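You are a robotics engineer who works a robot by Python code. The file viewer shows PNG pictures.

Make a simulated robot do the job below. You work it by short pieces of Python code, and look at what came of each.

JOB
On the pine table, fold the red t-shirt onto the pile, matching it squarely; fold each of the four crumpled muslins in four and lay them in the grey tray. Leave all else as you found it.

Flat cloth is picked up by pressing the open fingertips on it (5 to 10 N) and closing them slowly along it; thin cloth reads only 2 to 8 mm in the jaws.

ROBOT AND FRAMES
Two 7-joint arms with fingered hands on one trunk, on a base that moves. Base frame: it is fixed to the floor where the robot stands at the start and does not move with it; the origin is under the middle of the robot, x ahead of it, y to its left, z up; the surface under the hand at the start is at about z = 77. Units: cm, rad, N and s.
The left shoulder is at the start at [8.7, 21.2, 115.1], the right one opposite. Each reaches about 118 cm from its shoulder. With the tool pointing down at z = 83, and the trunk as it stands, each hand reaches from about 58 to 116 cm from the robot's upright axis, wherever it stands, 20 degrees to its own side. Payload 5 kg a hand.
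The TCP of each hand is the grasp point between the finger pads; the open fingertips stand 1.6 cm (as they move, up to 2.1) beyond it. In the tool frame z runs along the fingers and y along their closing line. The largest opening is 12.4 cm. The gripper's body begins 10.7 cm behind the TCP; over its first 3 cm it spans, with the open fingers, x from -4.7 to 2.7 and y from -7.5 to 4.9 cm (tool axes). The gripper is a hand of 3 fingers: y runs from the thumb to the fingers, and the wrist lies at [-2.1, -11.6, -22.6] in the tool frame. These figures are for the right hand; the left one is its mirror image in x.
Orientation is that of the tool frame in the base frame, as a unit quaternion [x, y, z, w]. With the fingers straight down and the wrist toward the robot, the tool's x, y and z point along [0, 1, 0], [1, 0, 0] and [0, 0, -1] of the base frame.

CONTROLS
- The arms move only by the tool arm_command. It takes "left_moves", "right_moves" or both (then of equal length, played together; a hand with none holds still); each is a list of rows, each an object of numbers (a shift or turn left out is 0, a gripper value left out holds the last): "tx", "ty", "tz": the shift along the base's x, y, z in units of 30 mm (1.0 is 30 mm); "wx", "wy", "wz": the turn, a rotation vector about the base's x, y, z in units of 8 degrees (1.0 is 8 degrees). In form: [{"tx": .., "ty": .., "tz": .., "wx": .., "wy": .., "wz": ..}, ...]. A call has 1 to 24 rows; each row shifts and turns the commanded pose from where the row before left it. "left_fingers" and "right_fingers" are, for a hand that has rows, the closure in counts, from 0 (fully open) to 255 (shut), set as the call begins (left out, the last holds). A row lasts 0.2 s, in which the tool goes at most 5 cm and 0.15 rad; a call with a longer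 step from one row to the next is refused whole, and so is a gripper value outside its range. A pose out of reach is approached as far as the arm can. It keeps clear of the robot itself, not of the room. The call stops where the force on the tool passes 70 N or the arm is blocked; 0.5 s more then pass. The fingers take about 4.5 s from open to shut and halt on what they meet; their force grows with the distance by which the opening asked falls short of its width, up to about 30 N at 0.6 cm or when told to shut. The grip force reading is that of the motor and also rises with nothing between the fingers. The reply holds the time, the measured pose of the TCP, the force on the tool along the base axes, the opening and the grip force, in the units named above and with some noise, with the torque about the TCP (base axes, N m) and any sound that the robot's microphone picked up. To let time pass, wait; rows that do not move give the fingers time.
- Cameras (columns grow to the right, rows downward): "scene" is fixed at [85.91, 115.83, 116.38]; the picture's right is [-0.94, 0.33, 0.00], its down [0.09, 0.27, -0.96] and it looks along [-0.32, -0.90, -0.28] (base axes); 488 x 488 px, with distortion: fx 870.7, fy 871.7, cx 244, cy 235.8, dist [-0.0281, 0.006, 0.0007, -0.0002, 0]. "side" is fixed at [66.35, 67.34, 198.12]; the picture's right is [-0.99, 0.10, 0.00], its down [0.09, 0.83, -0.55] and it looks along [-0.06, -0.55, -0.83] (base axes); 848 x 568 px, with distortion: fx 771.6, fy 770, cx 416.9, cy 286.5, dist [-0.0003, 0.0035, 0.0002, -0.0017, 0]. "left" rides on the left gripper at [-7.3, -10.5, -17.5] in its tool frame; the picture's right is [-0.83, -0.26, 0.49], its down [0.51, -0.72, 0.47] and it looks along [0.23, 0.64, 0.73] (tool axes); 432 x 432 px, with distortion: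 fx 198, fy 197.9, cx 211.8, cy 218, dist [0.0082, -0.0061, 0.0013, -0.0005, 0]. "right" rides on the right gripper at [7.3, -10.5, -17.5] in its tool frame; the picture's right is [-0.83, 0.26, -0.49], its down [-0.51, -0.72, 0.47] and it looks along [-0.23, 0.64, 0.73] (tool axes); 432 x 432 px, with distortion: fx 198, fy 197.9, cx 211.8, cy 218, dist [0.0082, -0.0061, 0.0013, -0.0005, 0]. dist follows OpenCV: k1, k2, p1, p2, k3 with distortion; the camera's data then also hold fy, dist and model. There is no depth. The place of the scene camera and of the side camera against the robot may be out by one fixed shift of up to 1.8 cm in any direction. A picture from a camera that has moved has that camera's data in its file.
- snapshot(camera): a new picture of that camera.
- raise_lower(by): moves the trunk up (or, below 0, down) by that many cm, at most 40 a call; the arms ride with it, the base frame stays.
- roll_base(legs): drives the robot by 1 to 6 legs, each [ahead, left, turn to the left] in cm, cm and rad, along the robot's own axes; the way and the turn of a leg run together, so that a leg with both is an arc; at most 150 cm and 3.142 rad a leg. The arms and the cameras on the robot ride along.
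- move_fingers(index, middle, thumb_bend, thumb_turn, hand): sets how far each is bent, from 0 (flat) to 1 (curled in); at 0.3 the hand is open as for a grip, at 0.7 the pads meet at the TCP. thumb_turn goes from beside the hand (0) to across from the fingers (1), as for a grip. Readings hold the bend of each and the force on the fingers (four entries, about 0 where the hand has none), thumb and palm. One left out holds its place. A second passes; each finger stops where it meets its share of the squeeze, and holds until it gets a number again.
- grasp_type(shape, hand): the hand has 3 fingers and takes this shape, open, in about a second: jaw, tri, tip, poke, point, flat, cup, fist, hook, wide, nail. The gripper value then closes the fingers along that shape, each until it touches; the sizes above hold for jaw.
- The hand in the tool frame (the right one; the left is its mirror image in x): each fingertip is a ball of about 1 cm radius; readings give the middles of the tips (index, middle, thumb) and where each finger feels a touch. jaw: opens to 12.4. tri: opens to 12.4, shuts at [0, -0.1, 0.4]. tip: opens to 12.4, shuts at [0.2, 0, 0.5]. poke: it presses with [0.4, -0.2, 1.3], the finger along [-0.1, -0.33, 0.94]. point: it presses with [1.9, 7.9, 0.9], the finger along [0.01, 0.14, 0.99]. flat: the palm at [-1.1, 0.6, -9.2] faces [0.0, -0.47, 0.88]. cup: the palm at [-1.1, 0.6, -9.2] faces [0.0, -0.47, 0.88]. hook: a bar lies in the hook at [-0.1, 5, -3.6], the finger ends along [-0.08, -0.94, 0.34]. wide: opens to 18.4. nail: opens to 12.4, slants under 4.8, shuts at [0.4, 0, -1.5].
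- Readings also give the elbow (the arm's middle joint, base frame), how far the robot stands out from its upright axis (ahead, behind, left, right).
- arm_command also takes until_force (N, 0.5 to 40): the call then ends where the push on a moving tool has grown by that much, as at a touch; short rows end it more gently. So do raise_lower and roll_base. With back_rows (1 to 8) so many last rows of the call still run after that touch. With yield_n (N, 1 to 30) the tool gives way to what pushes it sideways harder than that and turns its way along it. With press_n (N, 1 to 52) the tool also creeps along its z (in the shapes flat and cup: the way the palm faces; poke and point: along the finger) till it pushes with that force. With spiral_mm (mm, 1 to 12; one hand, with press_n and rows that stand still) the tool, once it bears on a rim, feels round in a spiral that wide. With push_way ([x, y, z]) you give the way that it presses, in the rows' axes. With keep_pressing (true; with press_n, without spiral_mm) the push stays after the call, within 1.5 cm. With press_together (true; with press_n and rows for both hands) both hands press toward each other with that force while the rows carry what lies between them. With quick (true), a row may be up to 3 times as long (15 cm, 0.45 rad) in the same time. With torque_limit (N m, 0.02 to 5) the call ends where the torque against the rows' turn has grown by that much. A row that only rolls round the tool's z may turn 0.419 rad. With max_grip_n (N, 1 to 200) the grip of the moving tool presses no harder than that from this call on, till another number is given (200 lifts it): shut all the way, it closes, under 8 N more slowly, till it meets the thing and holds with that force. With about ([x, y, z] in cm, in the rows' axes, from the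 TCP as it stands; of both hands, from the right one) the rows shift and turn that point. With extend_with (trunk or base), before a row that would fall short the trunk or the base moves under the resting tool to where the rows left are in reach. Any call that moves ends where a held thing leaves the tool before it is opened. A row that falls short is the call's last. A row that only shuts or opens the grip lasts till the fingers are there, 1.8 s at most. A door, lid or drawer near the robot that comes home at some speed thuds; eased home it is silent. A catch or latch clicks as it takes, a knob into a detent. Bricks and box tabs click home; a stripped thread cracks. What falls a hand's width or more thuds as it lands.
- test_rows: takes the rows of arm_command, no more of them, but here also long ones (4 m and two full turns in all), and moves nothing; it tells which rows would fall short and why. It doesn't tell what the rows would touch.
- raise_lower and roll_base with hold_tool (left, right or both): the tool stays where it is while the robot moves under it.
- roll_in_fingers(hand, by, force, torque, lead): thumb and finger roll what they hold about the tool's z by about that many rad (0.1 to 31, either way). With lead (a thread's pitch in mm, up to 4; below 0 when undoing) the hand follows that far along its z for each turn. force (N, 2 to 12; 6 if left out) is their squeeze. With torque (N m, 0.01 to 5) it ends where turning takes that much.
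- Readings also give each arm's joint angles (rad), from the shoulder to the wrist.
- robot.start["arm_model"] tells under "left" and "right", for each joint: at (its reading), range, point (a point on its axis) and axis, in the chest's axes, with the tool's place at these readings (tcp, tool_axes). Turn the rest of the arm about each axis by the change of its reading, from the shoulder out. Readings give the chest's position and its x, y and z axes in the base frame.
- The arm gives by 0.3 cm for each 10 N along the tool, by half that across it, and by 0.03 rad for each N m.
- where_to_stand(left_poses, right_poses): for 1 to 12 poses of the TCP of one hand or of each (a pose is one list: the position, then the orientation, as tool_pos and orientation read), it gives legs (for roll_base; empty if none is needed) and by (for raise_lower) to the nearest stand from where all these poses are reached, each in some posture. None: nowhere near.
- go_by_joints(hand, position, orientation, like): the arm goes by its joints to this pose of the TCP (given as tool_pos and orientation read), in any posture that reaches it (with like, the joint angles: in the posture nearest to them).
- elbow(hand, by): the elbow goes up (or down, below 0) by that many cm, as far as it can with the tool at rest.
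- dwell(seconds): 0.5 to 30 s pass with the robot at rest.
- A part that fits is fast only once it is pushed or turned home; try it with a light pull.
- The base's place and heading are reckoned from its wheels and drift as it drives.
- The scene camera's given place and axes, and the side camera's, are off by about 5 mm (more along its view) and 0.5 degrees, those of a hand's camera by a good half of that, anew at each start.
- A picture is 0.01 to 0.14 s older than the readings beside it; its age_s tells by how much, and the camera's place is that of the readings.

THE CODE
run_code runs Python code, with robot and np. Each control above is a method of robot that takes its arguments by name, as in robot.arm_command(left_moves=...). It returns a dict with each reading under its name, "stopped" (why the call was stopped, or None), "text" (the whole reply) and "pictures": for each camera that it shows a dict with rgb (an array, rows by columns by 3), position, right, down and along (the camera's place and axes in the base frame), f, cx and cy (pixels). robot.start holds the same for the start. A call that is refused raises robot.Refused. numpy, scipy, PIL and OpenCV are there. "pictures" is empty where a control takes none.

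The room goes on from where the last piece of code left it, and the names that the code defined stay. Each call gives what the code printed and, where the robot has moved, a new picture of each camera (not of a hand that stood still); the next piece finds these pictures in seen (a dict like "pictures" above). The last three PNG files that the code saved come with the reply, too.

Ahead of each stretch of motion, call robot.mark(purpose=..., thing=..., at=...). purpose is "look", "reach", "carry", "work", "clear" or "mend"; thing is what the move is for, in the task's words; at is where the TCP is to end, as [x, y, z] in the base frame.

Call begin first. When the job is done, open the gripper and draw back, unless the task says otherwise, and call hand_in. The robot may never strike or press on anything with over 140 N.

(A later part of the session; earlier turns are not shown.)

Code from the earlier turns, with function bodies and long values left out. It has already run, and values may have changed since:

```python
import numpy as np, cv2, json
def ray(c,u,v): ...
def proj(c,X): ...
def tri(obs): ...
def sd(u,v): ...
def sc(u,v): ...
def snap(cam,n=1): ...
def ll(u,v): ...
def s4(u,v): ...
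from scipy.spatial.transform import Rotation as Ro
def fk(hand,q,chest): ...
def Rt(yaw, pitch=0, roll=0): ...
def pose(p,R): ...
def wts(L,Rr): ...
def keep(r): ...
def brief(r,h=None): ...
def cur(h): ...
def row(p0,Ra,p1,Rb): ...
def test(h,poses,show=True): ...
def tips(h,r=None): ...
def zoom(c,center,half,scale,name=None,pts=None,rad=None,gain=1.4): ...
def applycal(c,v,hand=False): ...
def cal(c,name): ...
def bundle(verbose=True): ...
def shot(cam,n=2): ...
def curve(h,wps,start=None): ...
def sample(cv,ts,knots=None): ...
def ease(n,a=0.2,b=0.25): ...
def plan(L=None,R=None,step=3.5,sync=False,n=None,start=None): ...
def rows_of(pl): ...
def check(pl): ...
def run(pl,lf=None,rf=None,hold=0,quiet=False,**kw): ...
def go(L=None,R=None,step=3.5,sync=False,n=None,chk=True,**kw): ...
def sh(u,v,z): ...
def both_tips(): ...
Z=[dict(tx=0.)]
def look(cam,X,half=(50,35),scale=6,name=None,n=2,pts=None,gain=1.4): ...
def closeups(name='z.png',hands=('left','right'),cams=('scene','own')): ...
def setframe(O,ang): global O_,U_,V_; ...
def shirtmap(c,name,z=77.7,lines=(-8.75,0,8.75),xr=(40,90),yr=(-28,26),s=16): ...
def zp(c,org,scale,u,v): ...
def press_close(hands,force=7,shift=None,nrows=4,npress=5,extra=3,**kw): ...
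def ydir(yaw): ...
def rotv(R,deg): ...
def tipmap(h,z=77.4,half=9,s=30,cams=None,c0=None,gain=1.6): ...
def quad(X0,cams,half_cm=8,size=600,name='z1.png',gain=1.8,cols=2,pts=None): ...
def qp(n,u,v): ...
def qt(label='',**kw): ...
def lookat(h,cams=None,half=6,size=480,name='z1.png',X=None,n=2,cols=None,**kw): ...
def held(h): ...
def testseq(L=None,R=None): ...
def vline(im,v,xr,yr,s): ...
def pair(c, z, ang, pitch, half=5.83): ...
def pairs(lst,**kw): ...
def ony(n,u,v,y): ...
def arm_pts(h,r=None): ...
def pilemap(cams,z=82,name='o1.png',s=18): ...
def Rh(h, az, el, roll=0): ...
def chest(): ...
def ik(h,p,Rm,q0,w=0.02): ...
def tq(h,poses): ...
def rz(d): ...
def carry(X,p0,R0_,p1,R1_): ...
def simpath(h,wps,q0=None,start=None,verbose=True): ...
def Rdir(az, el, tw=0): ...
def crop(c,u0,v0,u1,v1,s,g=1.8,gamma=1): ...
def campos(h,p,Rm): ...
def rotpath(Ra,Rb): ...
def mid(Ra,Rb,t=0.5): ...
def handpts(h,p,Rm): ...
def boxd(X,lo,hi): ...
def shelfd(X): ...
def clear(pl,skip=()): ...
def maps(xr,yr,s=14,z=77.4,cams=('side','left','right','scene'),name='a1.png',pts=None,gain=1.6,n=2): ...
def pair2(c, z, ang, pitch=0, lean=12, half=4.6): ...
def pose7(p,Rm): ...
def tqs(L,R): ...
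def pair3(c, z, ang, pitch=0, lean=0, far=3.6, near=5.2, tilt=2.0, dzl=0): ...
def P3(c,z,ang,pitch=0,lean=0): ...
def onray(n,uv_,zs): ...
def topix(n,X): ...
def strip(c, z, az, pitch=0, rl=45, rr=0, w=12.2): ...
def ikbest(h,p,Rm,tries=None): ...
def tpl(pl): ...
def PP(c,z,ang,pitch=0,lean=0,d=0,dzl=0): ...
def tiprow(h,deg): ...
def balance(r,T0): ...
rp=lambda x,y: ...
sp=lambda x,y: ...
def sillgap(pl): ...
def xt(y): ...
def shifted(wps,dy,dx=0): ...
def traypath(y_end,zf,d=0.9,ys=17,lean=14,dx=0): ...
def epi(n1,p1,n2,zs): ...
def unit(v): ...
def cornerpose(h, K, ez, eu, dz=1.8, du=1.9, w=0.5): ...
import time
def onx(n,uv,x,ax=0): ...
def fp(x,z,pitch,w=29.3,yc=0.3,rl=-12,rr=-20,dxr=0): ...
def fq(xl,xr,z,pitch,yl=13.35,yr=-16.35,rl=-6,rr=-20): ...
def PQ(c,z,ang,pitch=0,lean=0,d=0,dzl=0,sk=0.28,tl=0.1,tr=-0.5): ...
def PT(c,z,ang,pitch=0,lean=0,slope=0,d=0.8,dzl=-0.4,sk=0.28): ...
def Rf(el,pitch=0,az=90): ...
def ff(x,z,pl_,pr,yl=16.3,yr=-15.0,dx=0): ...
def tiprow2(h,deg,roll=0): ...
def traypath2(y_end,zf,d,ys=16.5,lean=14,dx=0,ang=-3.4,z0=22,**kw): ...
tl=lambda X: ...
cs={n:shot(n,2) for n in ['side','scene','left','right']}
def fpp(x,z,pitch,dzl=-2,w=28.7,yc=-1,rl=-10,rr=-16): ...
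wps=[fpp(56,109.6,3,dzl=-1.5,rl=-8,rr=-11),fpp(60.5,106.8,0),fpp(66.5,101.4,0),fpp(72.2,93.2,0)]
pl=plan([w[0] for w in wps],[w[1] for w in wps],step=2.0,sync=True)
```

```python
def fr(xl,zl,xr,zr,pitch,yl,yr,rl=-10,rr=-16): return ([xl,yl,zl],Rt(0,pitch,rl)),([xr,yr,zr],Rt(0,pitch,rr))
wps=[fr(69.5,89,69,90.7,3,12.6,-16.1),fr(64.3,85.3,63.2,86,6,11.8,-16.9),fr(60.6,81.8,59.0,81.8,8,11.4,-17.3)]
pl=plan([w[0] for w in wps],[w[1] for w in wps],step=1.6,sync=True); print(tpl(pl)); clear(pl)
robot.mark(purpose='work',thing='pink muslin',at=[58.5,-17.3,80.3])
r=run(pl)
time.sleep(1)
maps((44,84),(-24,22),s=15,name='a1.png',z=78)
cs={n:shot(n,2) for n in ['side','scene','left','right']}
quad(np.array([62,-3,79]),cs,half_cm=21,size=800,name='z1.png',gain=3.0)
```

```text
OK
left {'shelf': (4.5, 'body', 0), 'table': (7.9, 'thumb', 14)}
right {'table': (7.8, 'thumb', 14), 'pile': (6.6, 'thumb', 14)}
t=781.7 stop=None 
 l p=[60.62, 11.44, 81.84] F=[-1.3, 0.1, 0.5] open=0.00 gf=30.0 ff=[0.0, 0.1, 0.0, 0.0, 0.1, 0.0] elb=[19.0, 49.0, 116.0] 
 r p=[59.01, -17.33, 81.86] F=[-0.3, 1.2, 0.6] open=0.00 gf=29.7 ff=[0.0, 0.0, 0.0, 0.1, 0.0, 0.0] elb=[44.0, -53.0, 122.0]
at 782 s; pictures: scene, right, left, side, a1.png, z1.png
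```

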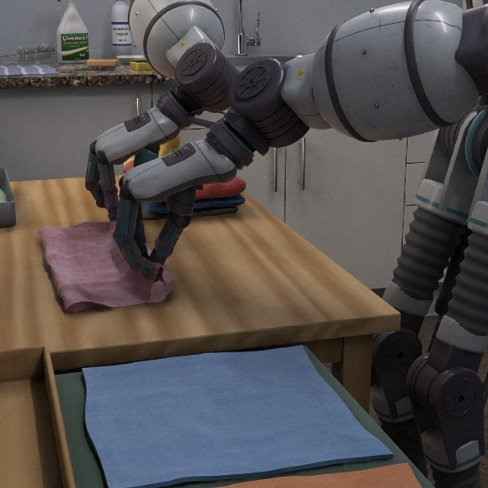

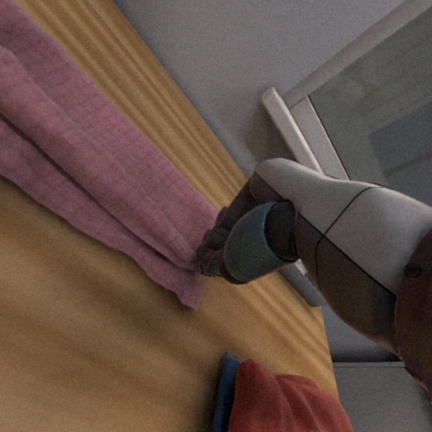

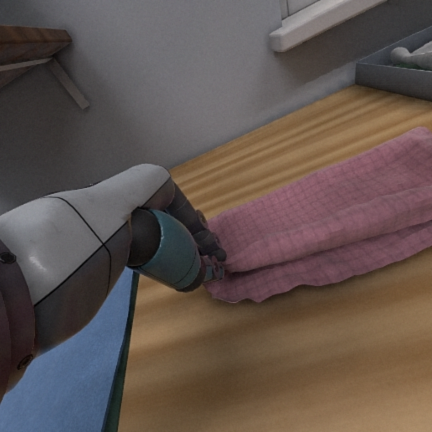

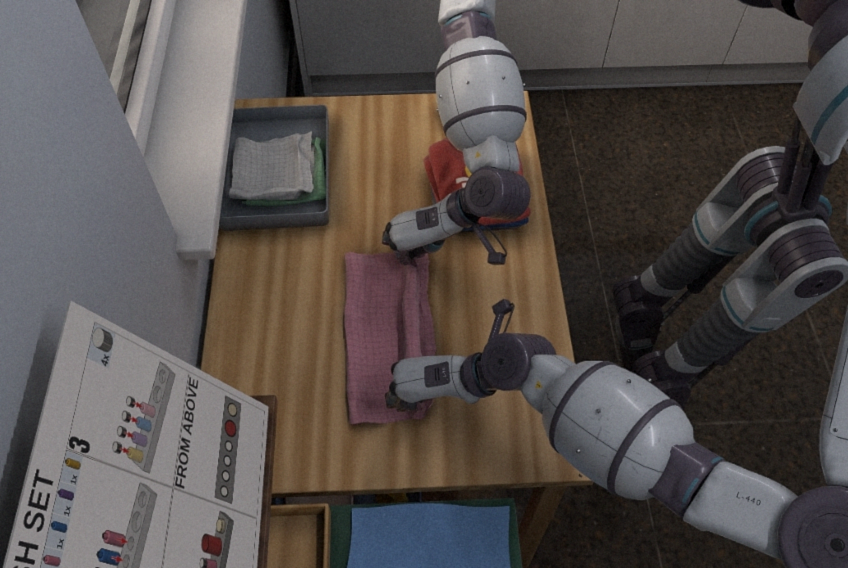

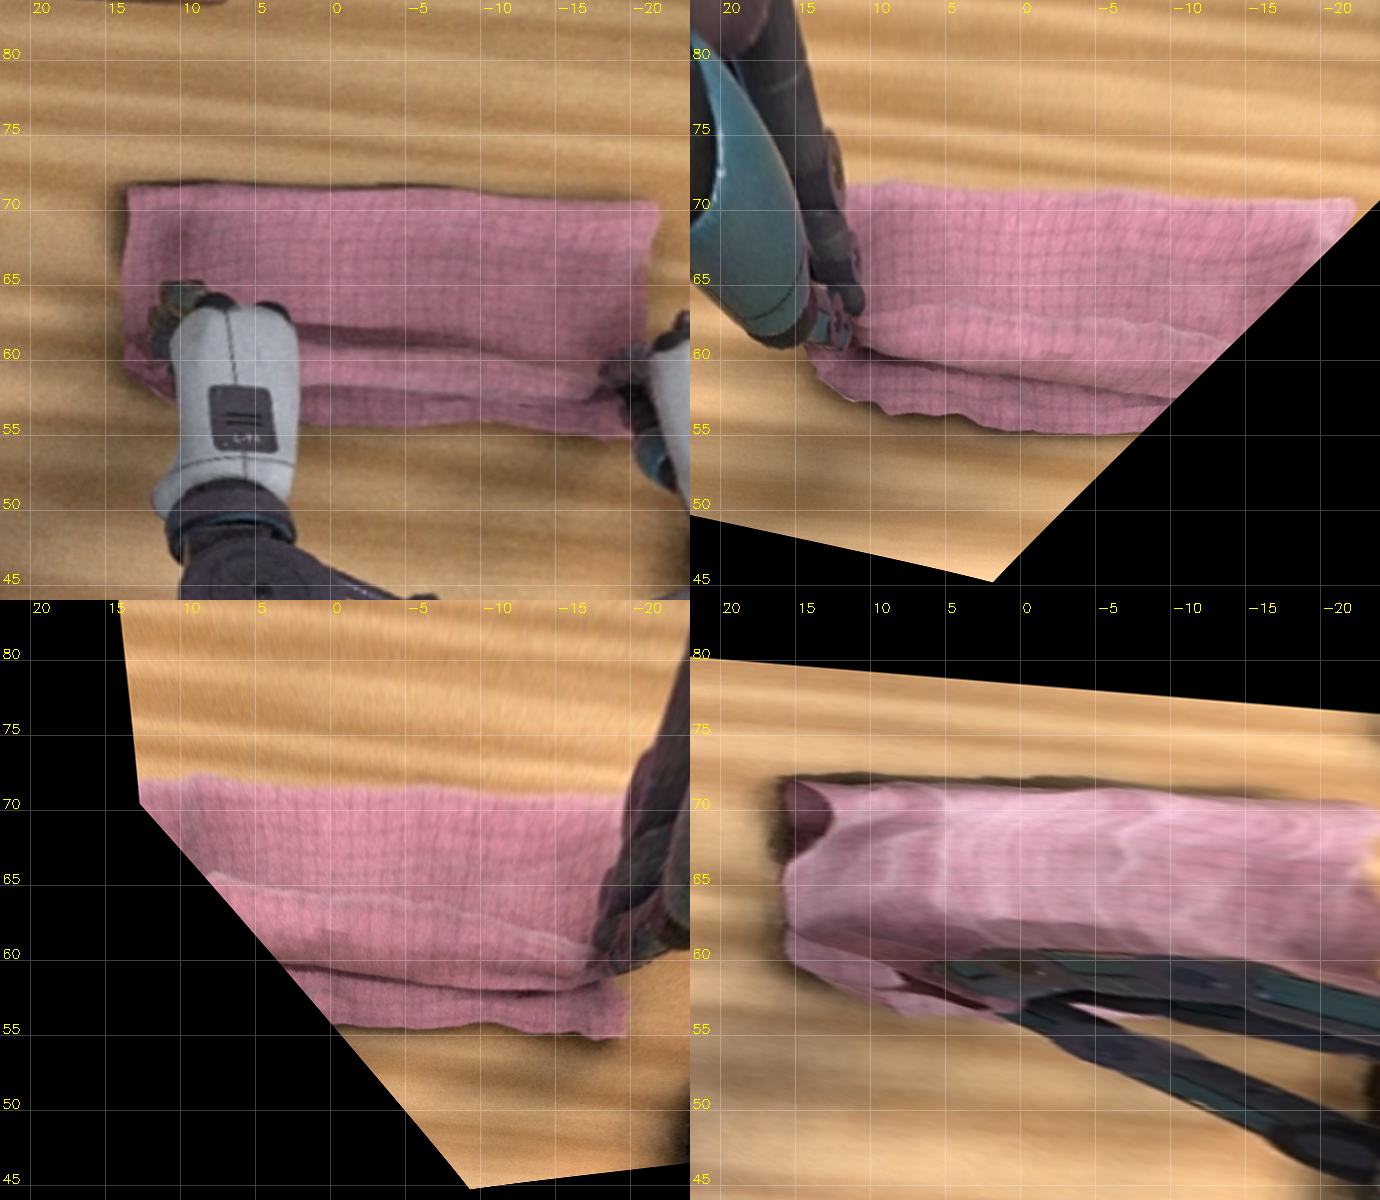

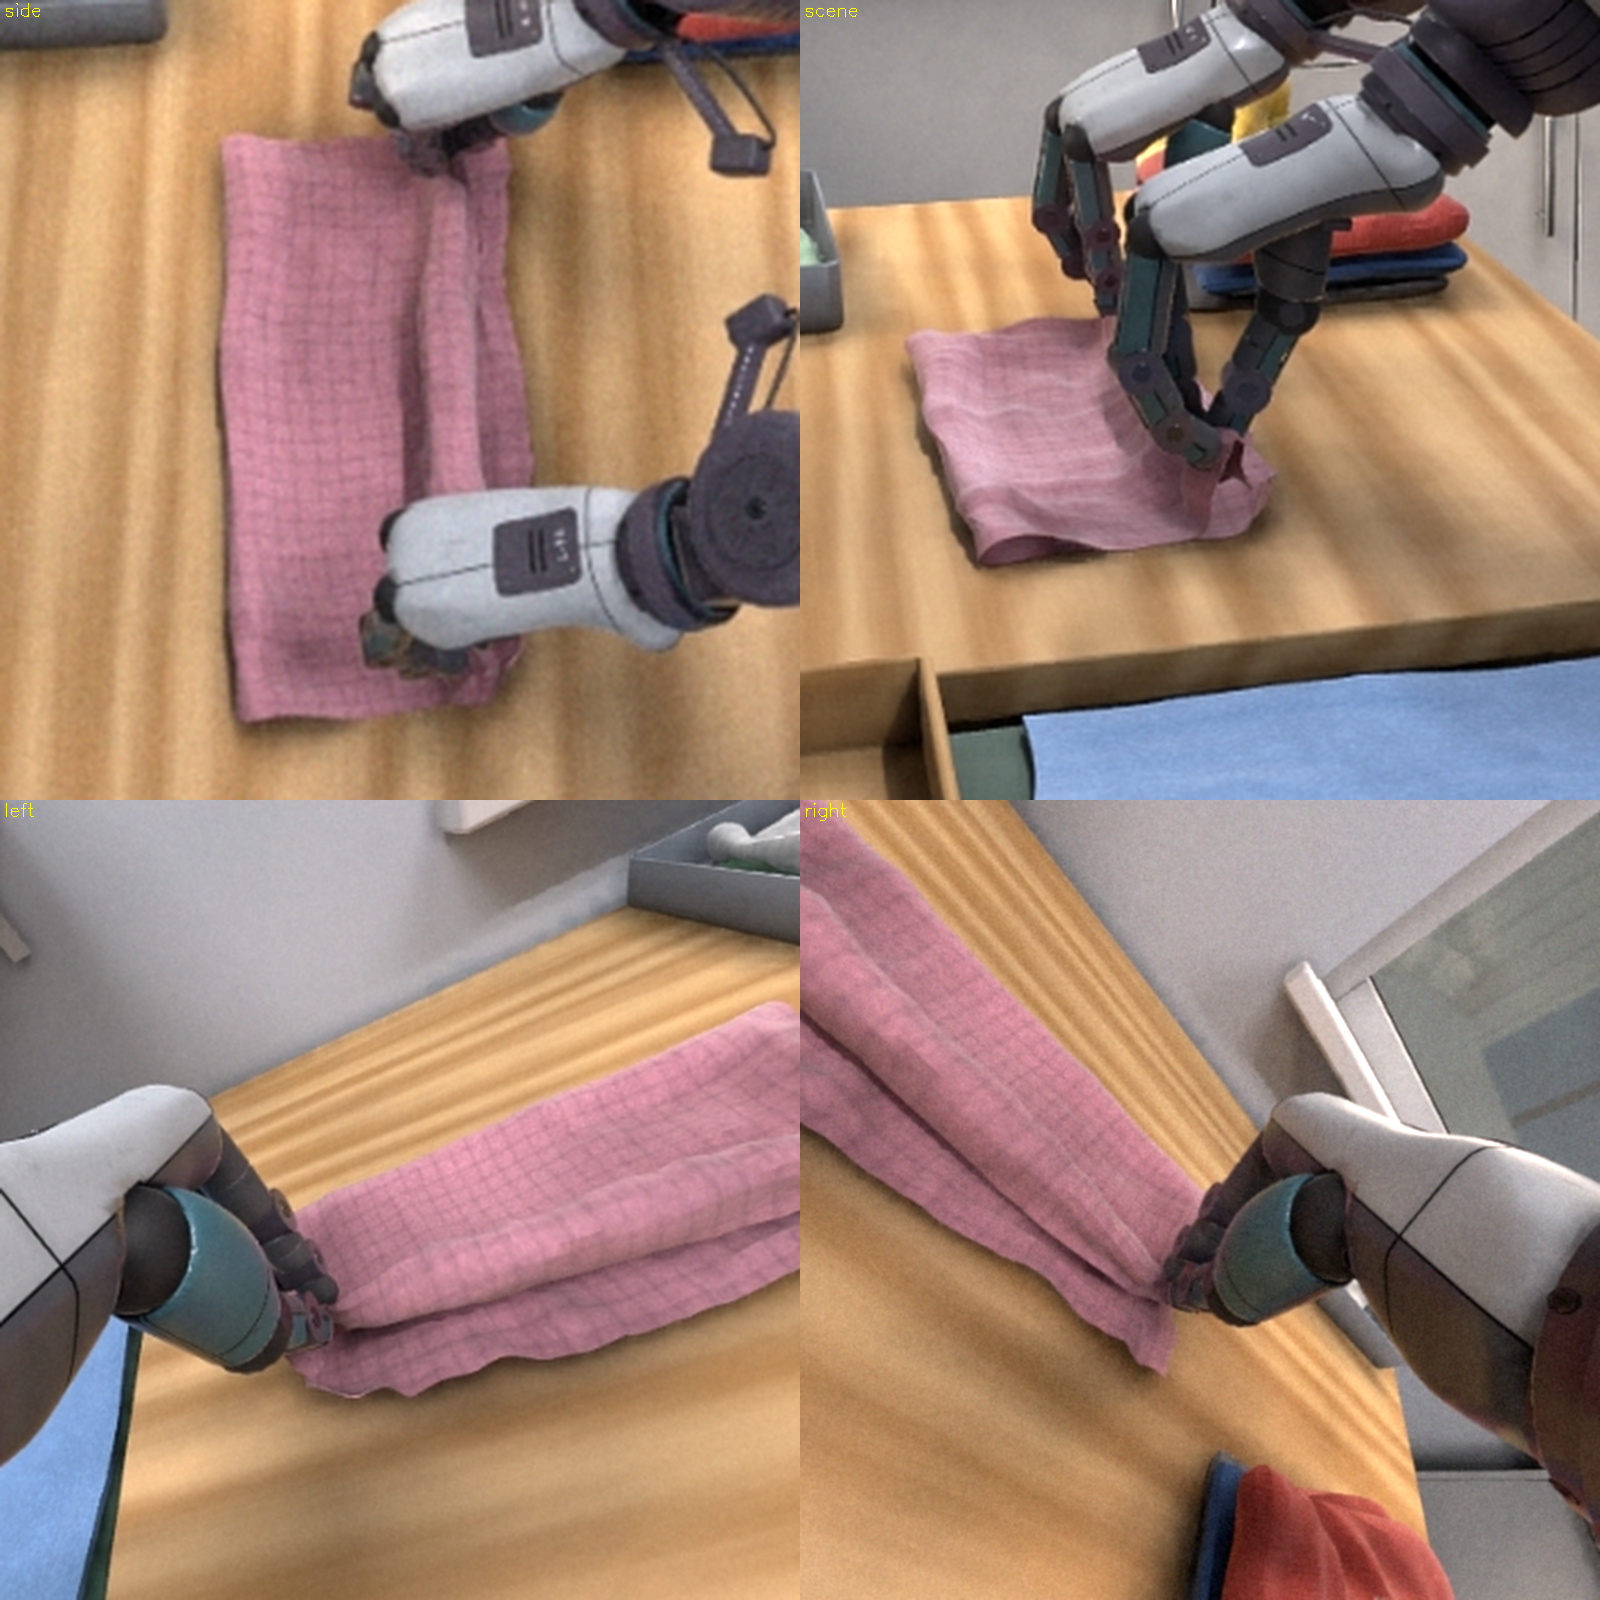

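```python
robot.mark(purpose='clear',thing='pink muslin',at=[58,-17.5,87])
w=fr(59.5,81.6,57.9,81.6,-4,11.4,-17.3)
r=go(L=[w[0]],R=[w[1]],n=4,hold=1,lf=195,rf=195,quiet=True)
w=fr(59.3,87,57.7,87,-3,11.4,-17.3,rl=-5,rr=-8)
r=go(L=[w[0]],R=[w[1]],n=4)
time.sleep(1)
maps((44,84),(-24,22),s=15,name='a1.png',z=78)
cs={n:shot(n,2) for n in ['side','scene','left','right']}
quad(np.array([62,-3,79]),cs,half_cm=21,size=800,name='z1.png',gain=3.0)
```

```text
t=784.3 stop=None 
 l p=[59.29, 11.38, 86.98] F=[-0.9, 0.2, 0.7] open=2.97 gf=0.0 ff=[0.0, 0.0, 0.0, 0.0, 0.0, 0.0] elb=[22.0, 50.0, 119.0] 
 r p=[57.67, -17.33, 86.97] F=[-0.8, 0.1, 0.5] open=2.94 gf=0.1 ff=[0.1, 0.0, 0.1, 0.1, 0.0, 0.0] elb=[42.0, -57.0, 126.0]
at 784 s; pictures: scene, right, left, side, a1.png, z1.png
```

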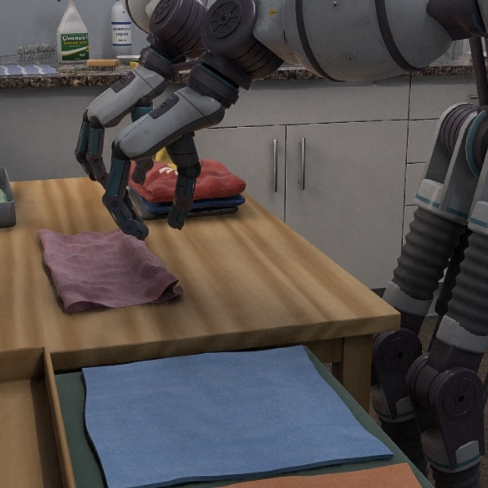

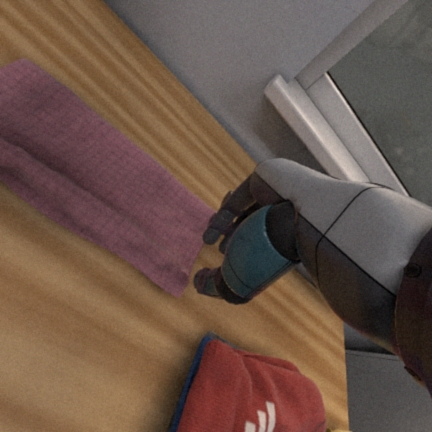

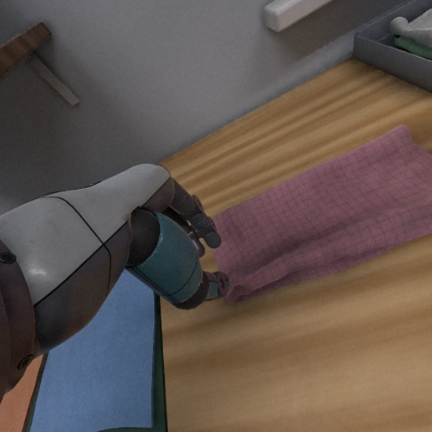

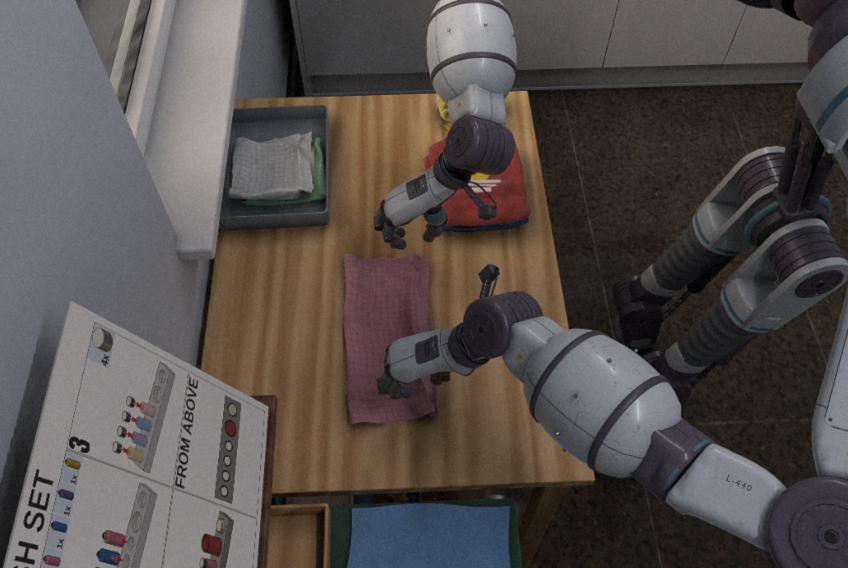

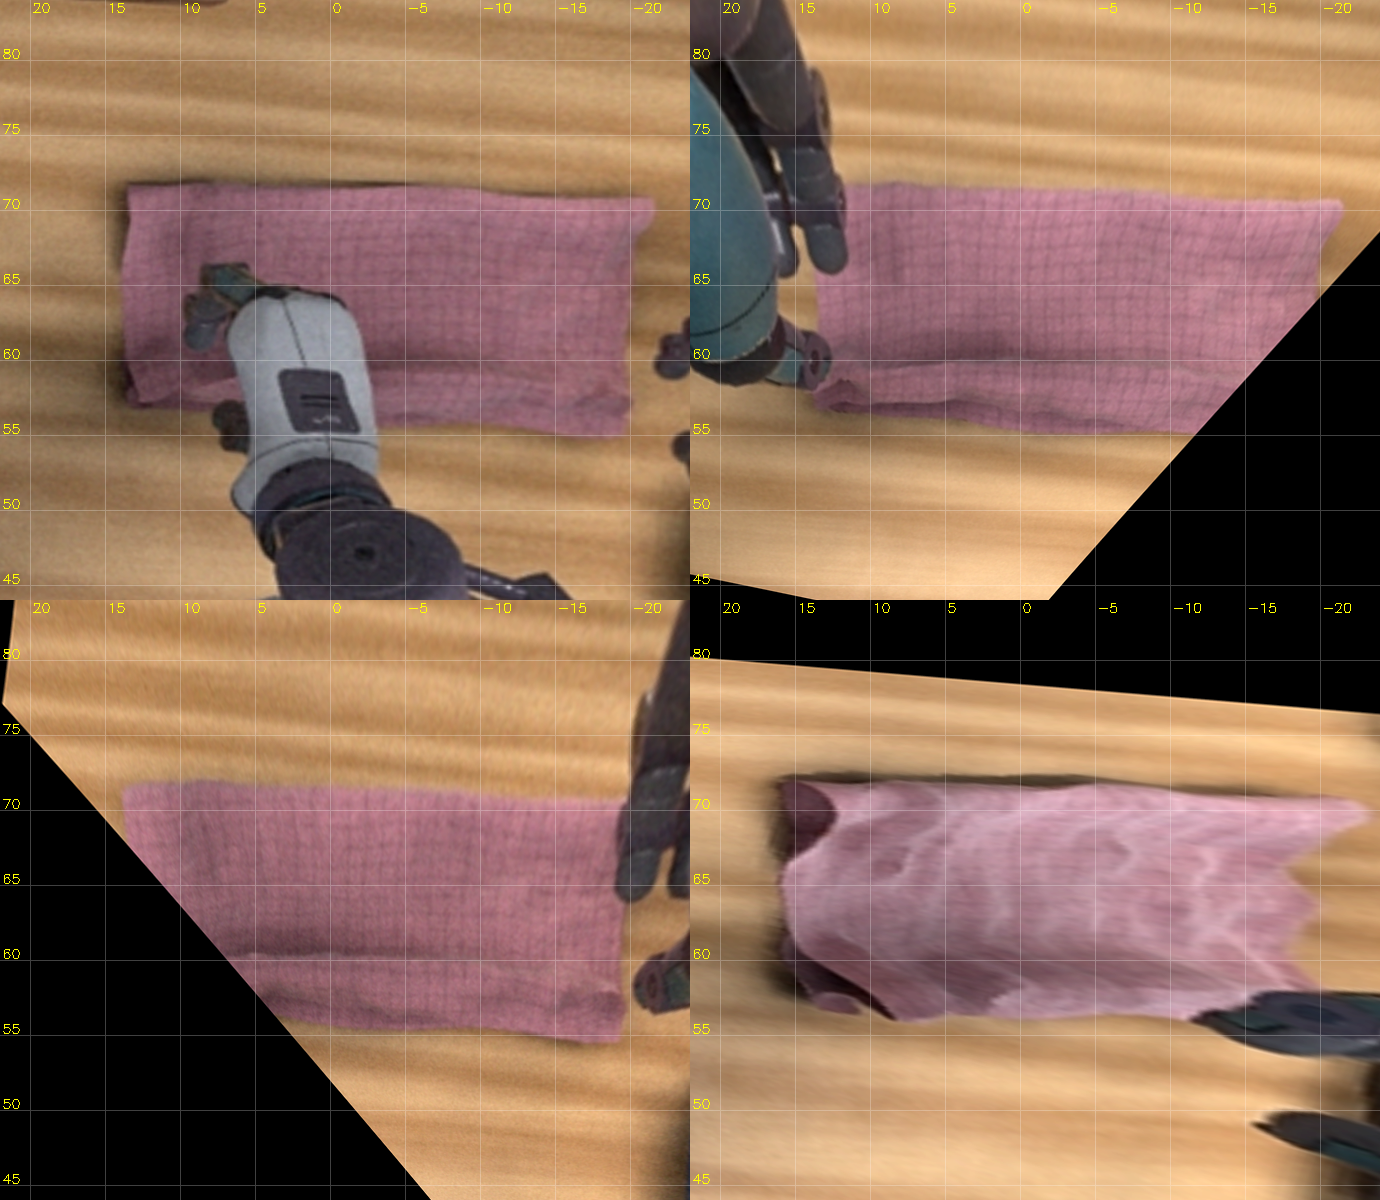

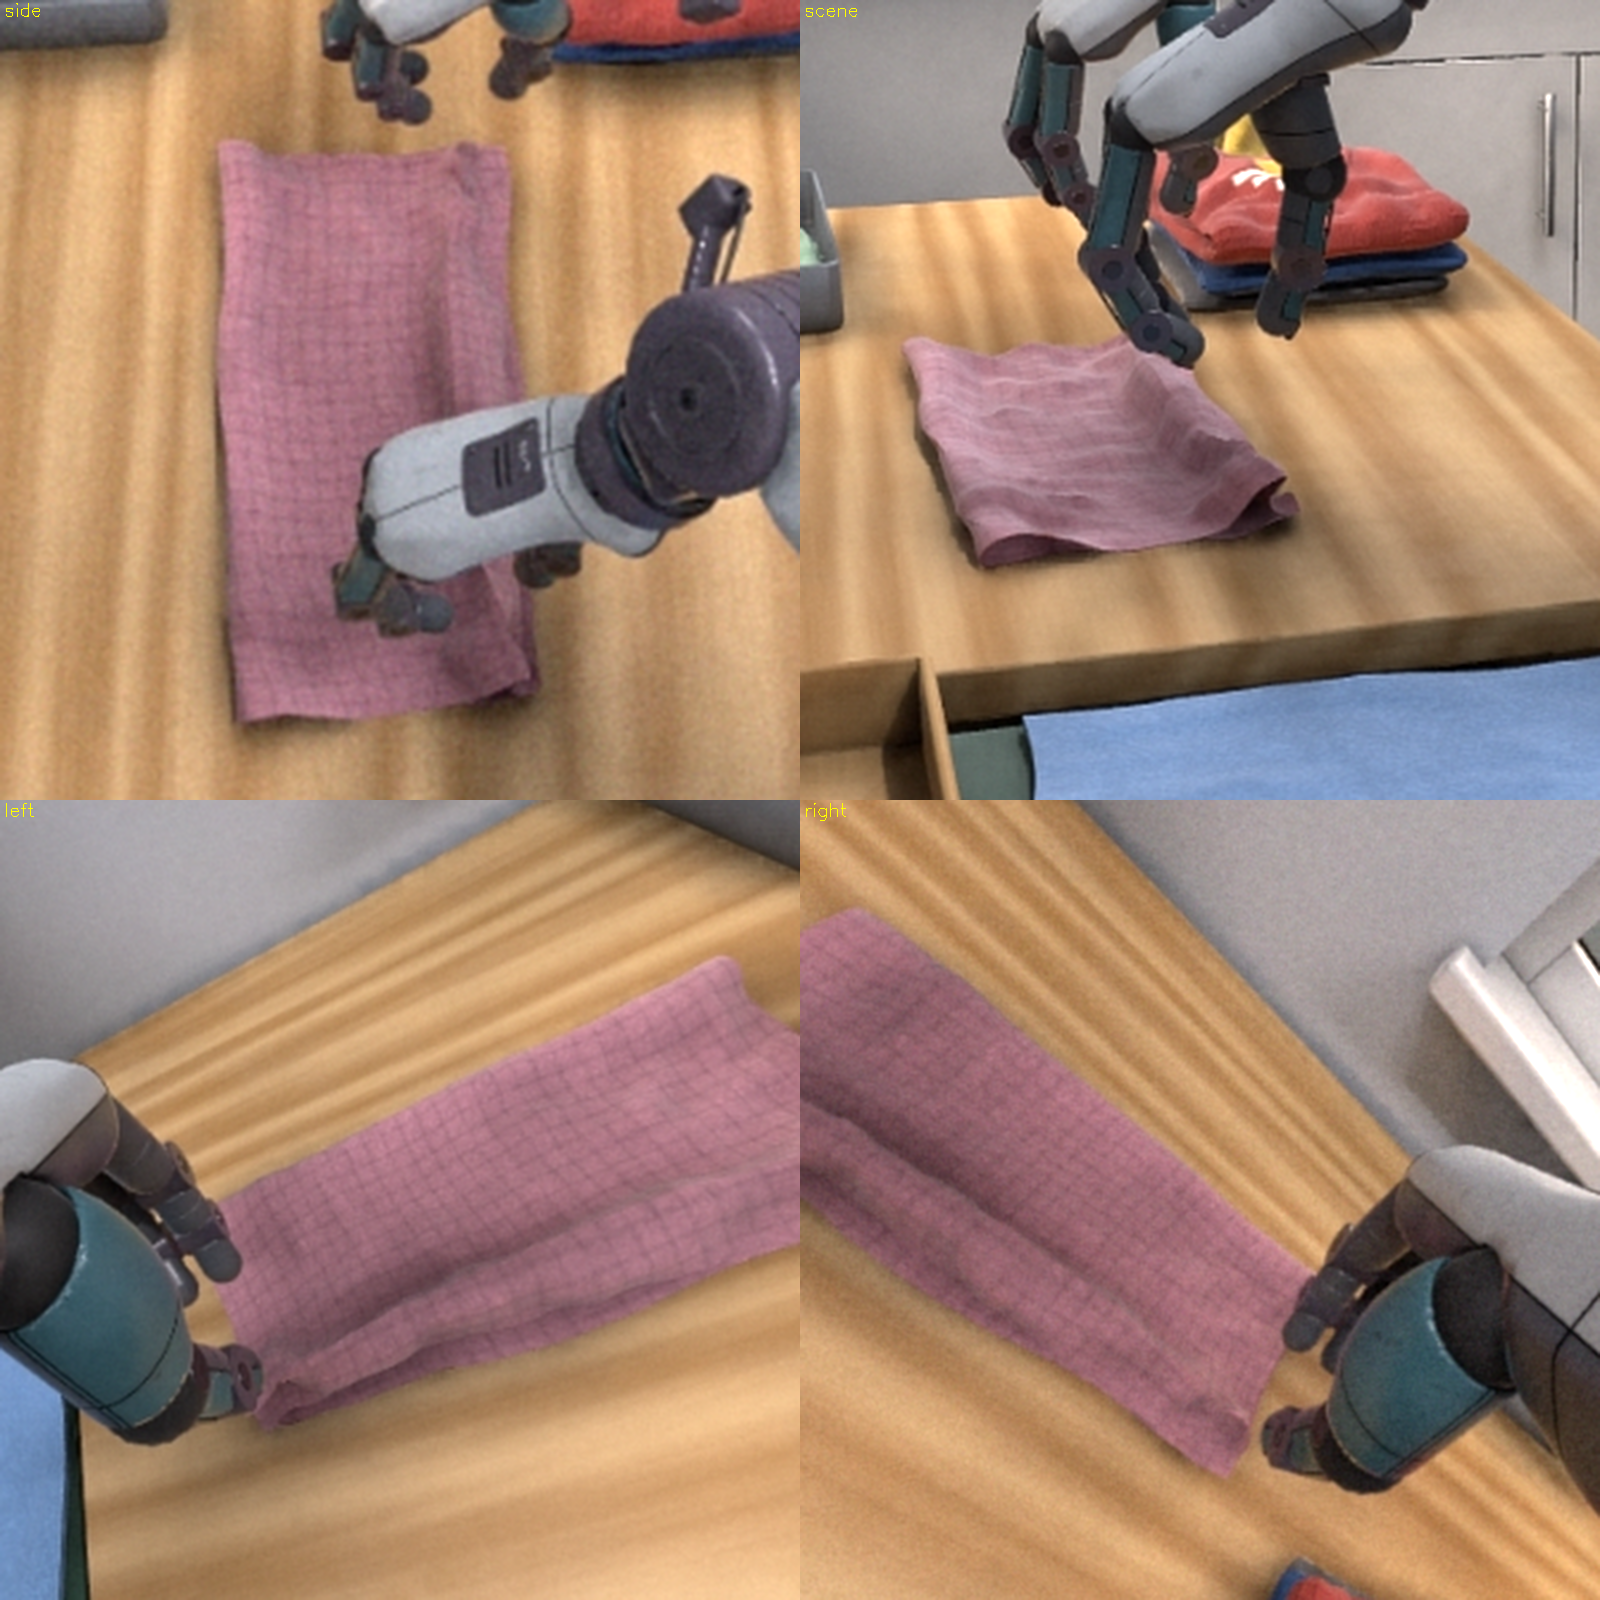

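```python
cen=(62.75,-3.2); ang=-2.0; d0=-1.0; kwq=dict(tl=-0.1,tr=-0.3)
a2=PQ(cen,82.8,ang,dzl=-0.3,d=d0,**kwq)
Lw=[([58.3,6.5,87.3],Rt(-55,0,0)),a2[0]]
Rw=[([64,-12.5,87.3],Rt(55,0,0)),a2[1]]
pl=plan(Lw,Rw,step=3,sync=True); print(tpl(pl)); clear(pl)
robot.mark(purpose='reach',thing='pink muslin',at=[float(v) for v in PQ(cen,78.8,ang,d=d0)[1][0]])
r=run(pl,lf=132,rf=132,hold=2)
T0=[np.array(r['left_torque']),np.array(r['right_torque'])]; print(T0)
maps((48,78),(-24,18),s=16,name='a1.png',z=78,pts=[[a2[0][0][0],a2[0][0][1],78],[a2[1][0][0],a2[1][0][1],78]])
cs={n:shot(n,2) for n in ['side','scene','left','right']}
quad(np.array([62,-3,79]),{n:cs[n] for n in ['scene','left']},half_cm=14,size=800,name='z1.png',gain=3.0)
```

```text
OK
left {}
right {}
t=787.7 stop=None 
 l p=[57.74, -3.3, 82.61] F=[-1.0, 0.5, 0.7] open=5.84 gf=0.1 ff=[0.1, 0.0, 0.1, 0.0, 0.0, 0.0] elb=[34.0, 41.0, 119.0] 
 r p=[67.43, -3.09, 82.91] F=[-0.7, -0.1, 0.5] open=5.78 gf=0.0 ff=[0.0, 0.0, 0.0, 0.1, 0.1, 0.0] elb=[47.0, -47.0, 125.0]
[array([-0.03, -0.18,  0.09]), array([ 0.  , -0.1 , -0.09])]
at 788 s; pictures: scene, right, left, side, a1.png, z1.png
```

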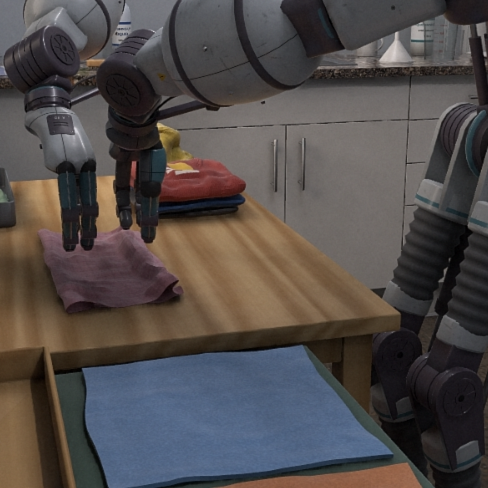

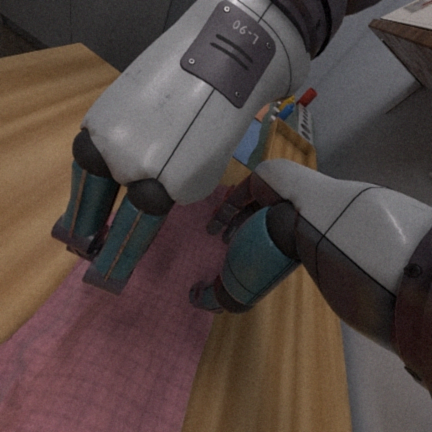

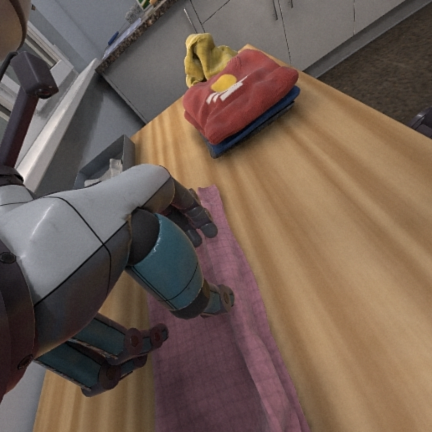

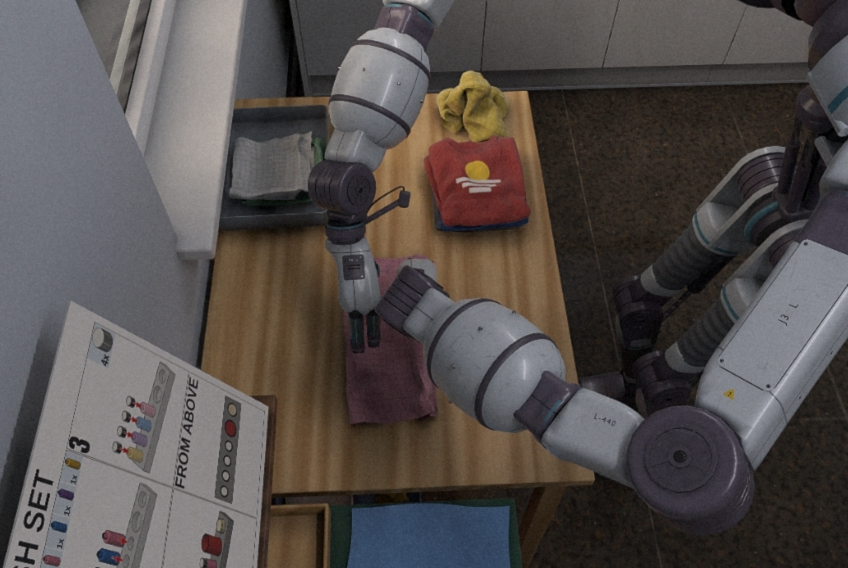

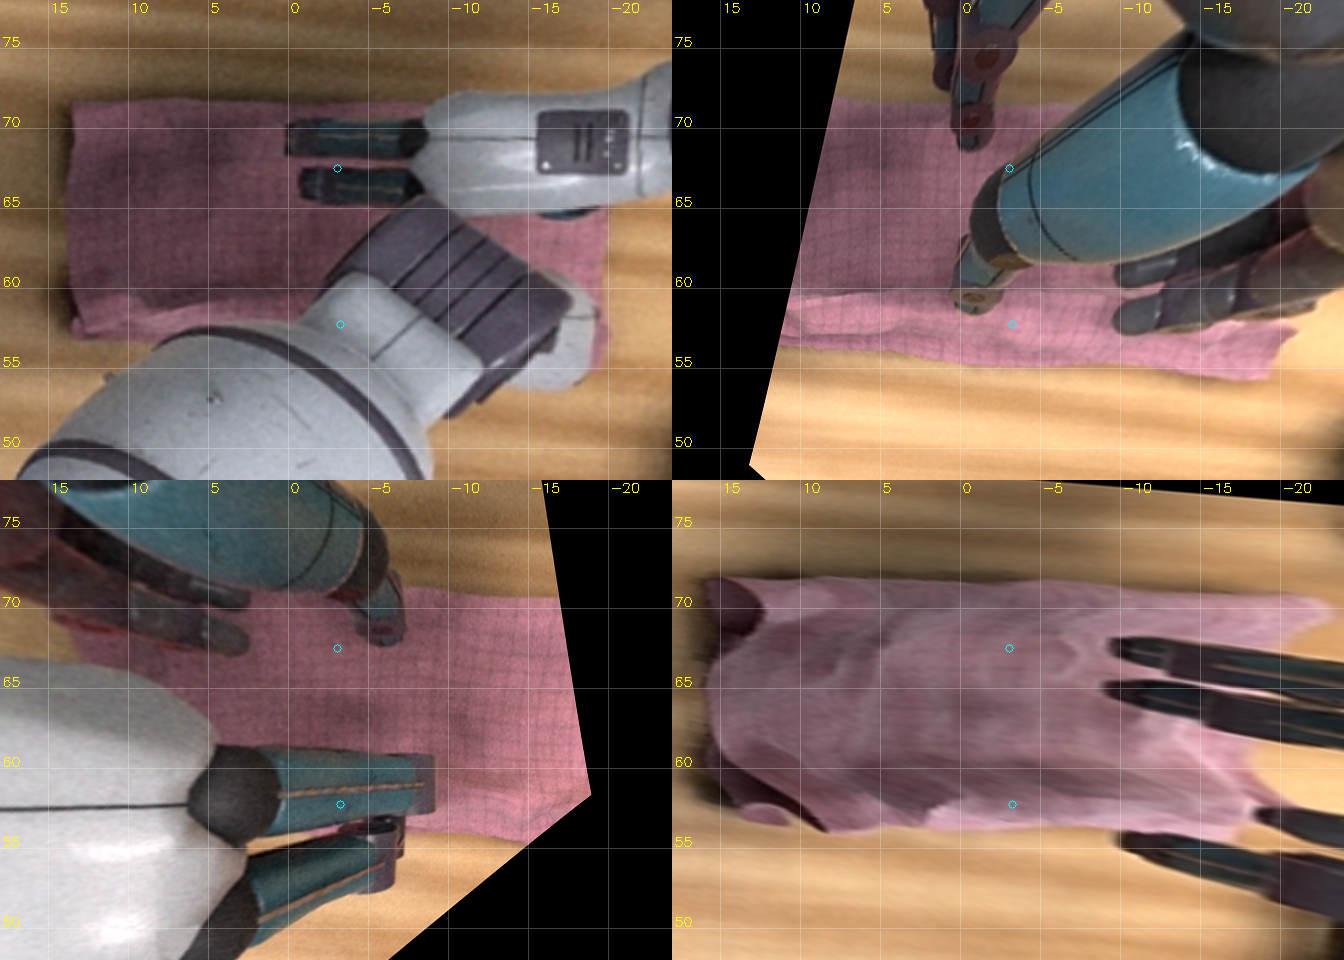

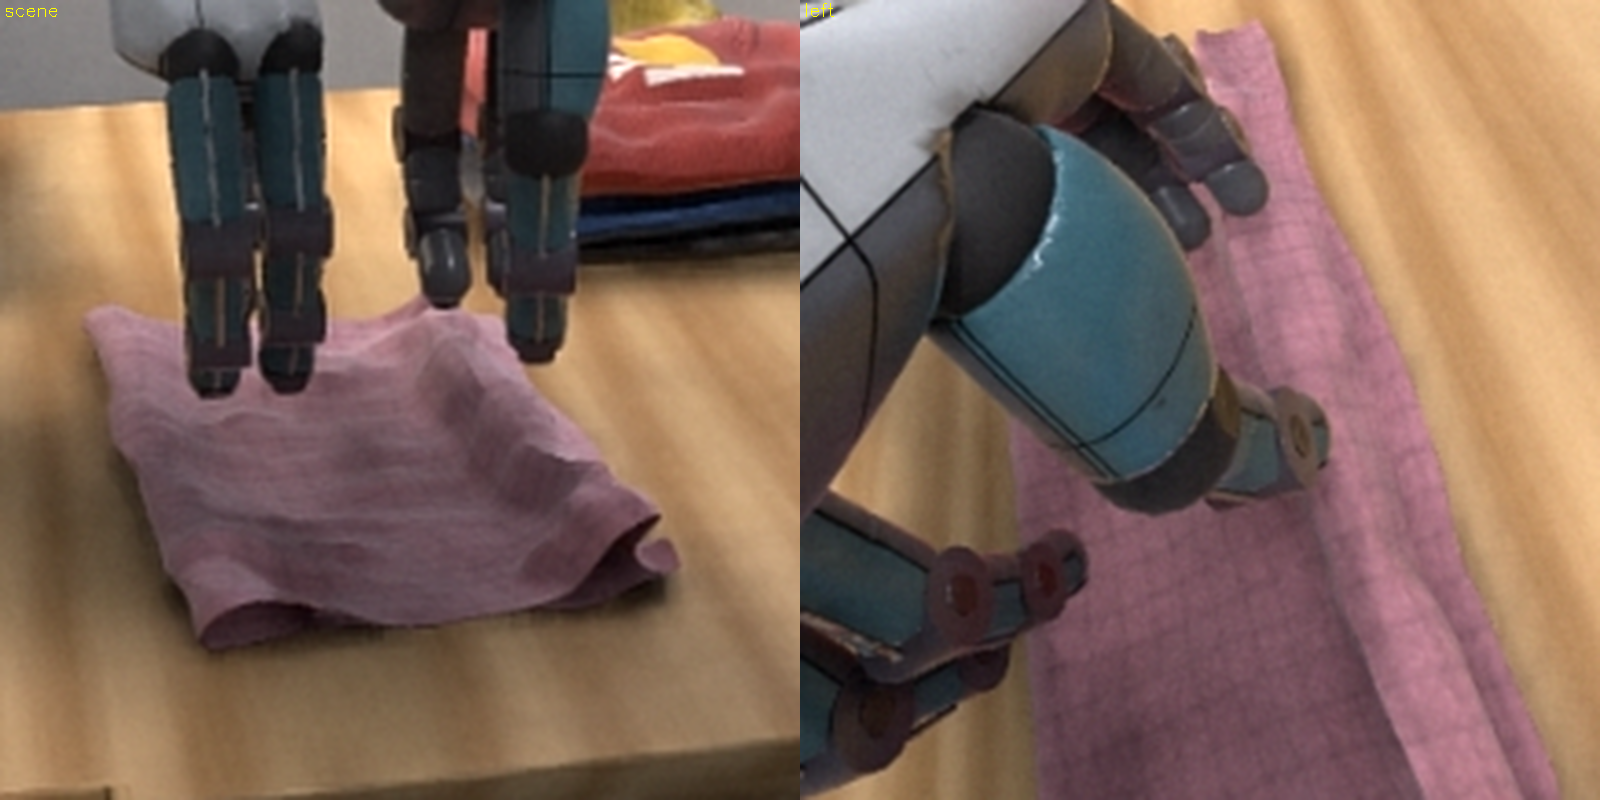

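```python
a3=PQ(cen,79.3,ang,dzl=-0.35,d=d0,**kwq)
RL3=a3[0][1]@Ro.from_euler('y',0.7,degrees=True).as_matrix()
robot.mark(purpose='work',thing='pink muslin',at=[float(v) for v in a3[1][0]])
go(L=[(a3[0][0],RL3)],R=[a3[1]],n=4,quiet=True)
r=keep(robot.arm_command(left_moves=Z*5,right_moves=Z*5,press_n=9.5)); brief(r); balance(r,T0)
cs={n:shot(n,2) for n in ['scene','left']}
quad(np.array([62,-3,79]),cs,half_cm=14,size=800,name='z1.png',gain=3.0)
```

```text
t=790.5 stop=None 
 l p=[57.71, -3.38, 78.39] F=[-0.2, 1.5, 11.4] open=5.97 gf=0.1 ff=[0.0, 0.0, 0.0, 0.0, 0.3, 0.0] elb=[34.0, 40.0, 117.0] 
 r p=[67.5, -3.06, 78.87] F=[0.8, -1.0, 11.4] open=5.87 gf=0.1 ff=[0.0, 0.1, 0.0, 0.0, 0.0, 0.0] elb=[46.0, -46.0, 122.0]
left contact at tool x,y = 0.2 1.7 F [ -0.1  -1.4 -11.4] tilt 0.33 roll 0.58
right contact at tool x,y = 0.5 2.4 F [ -0.9  -0.9 -11.4] tilt 0.24 roll -0.45
at 791 s; pictures: scene, right, left, side, z1.png
```

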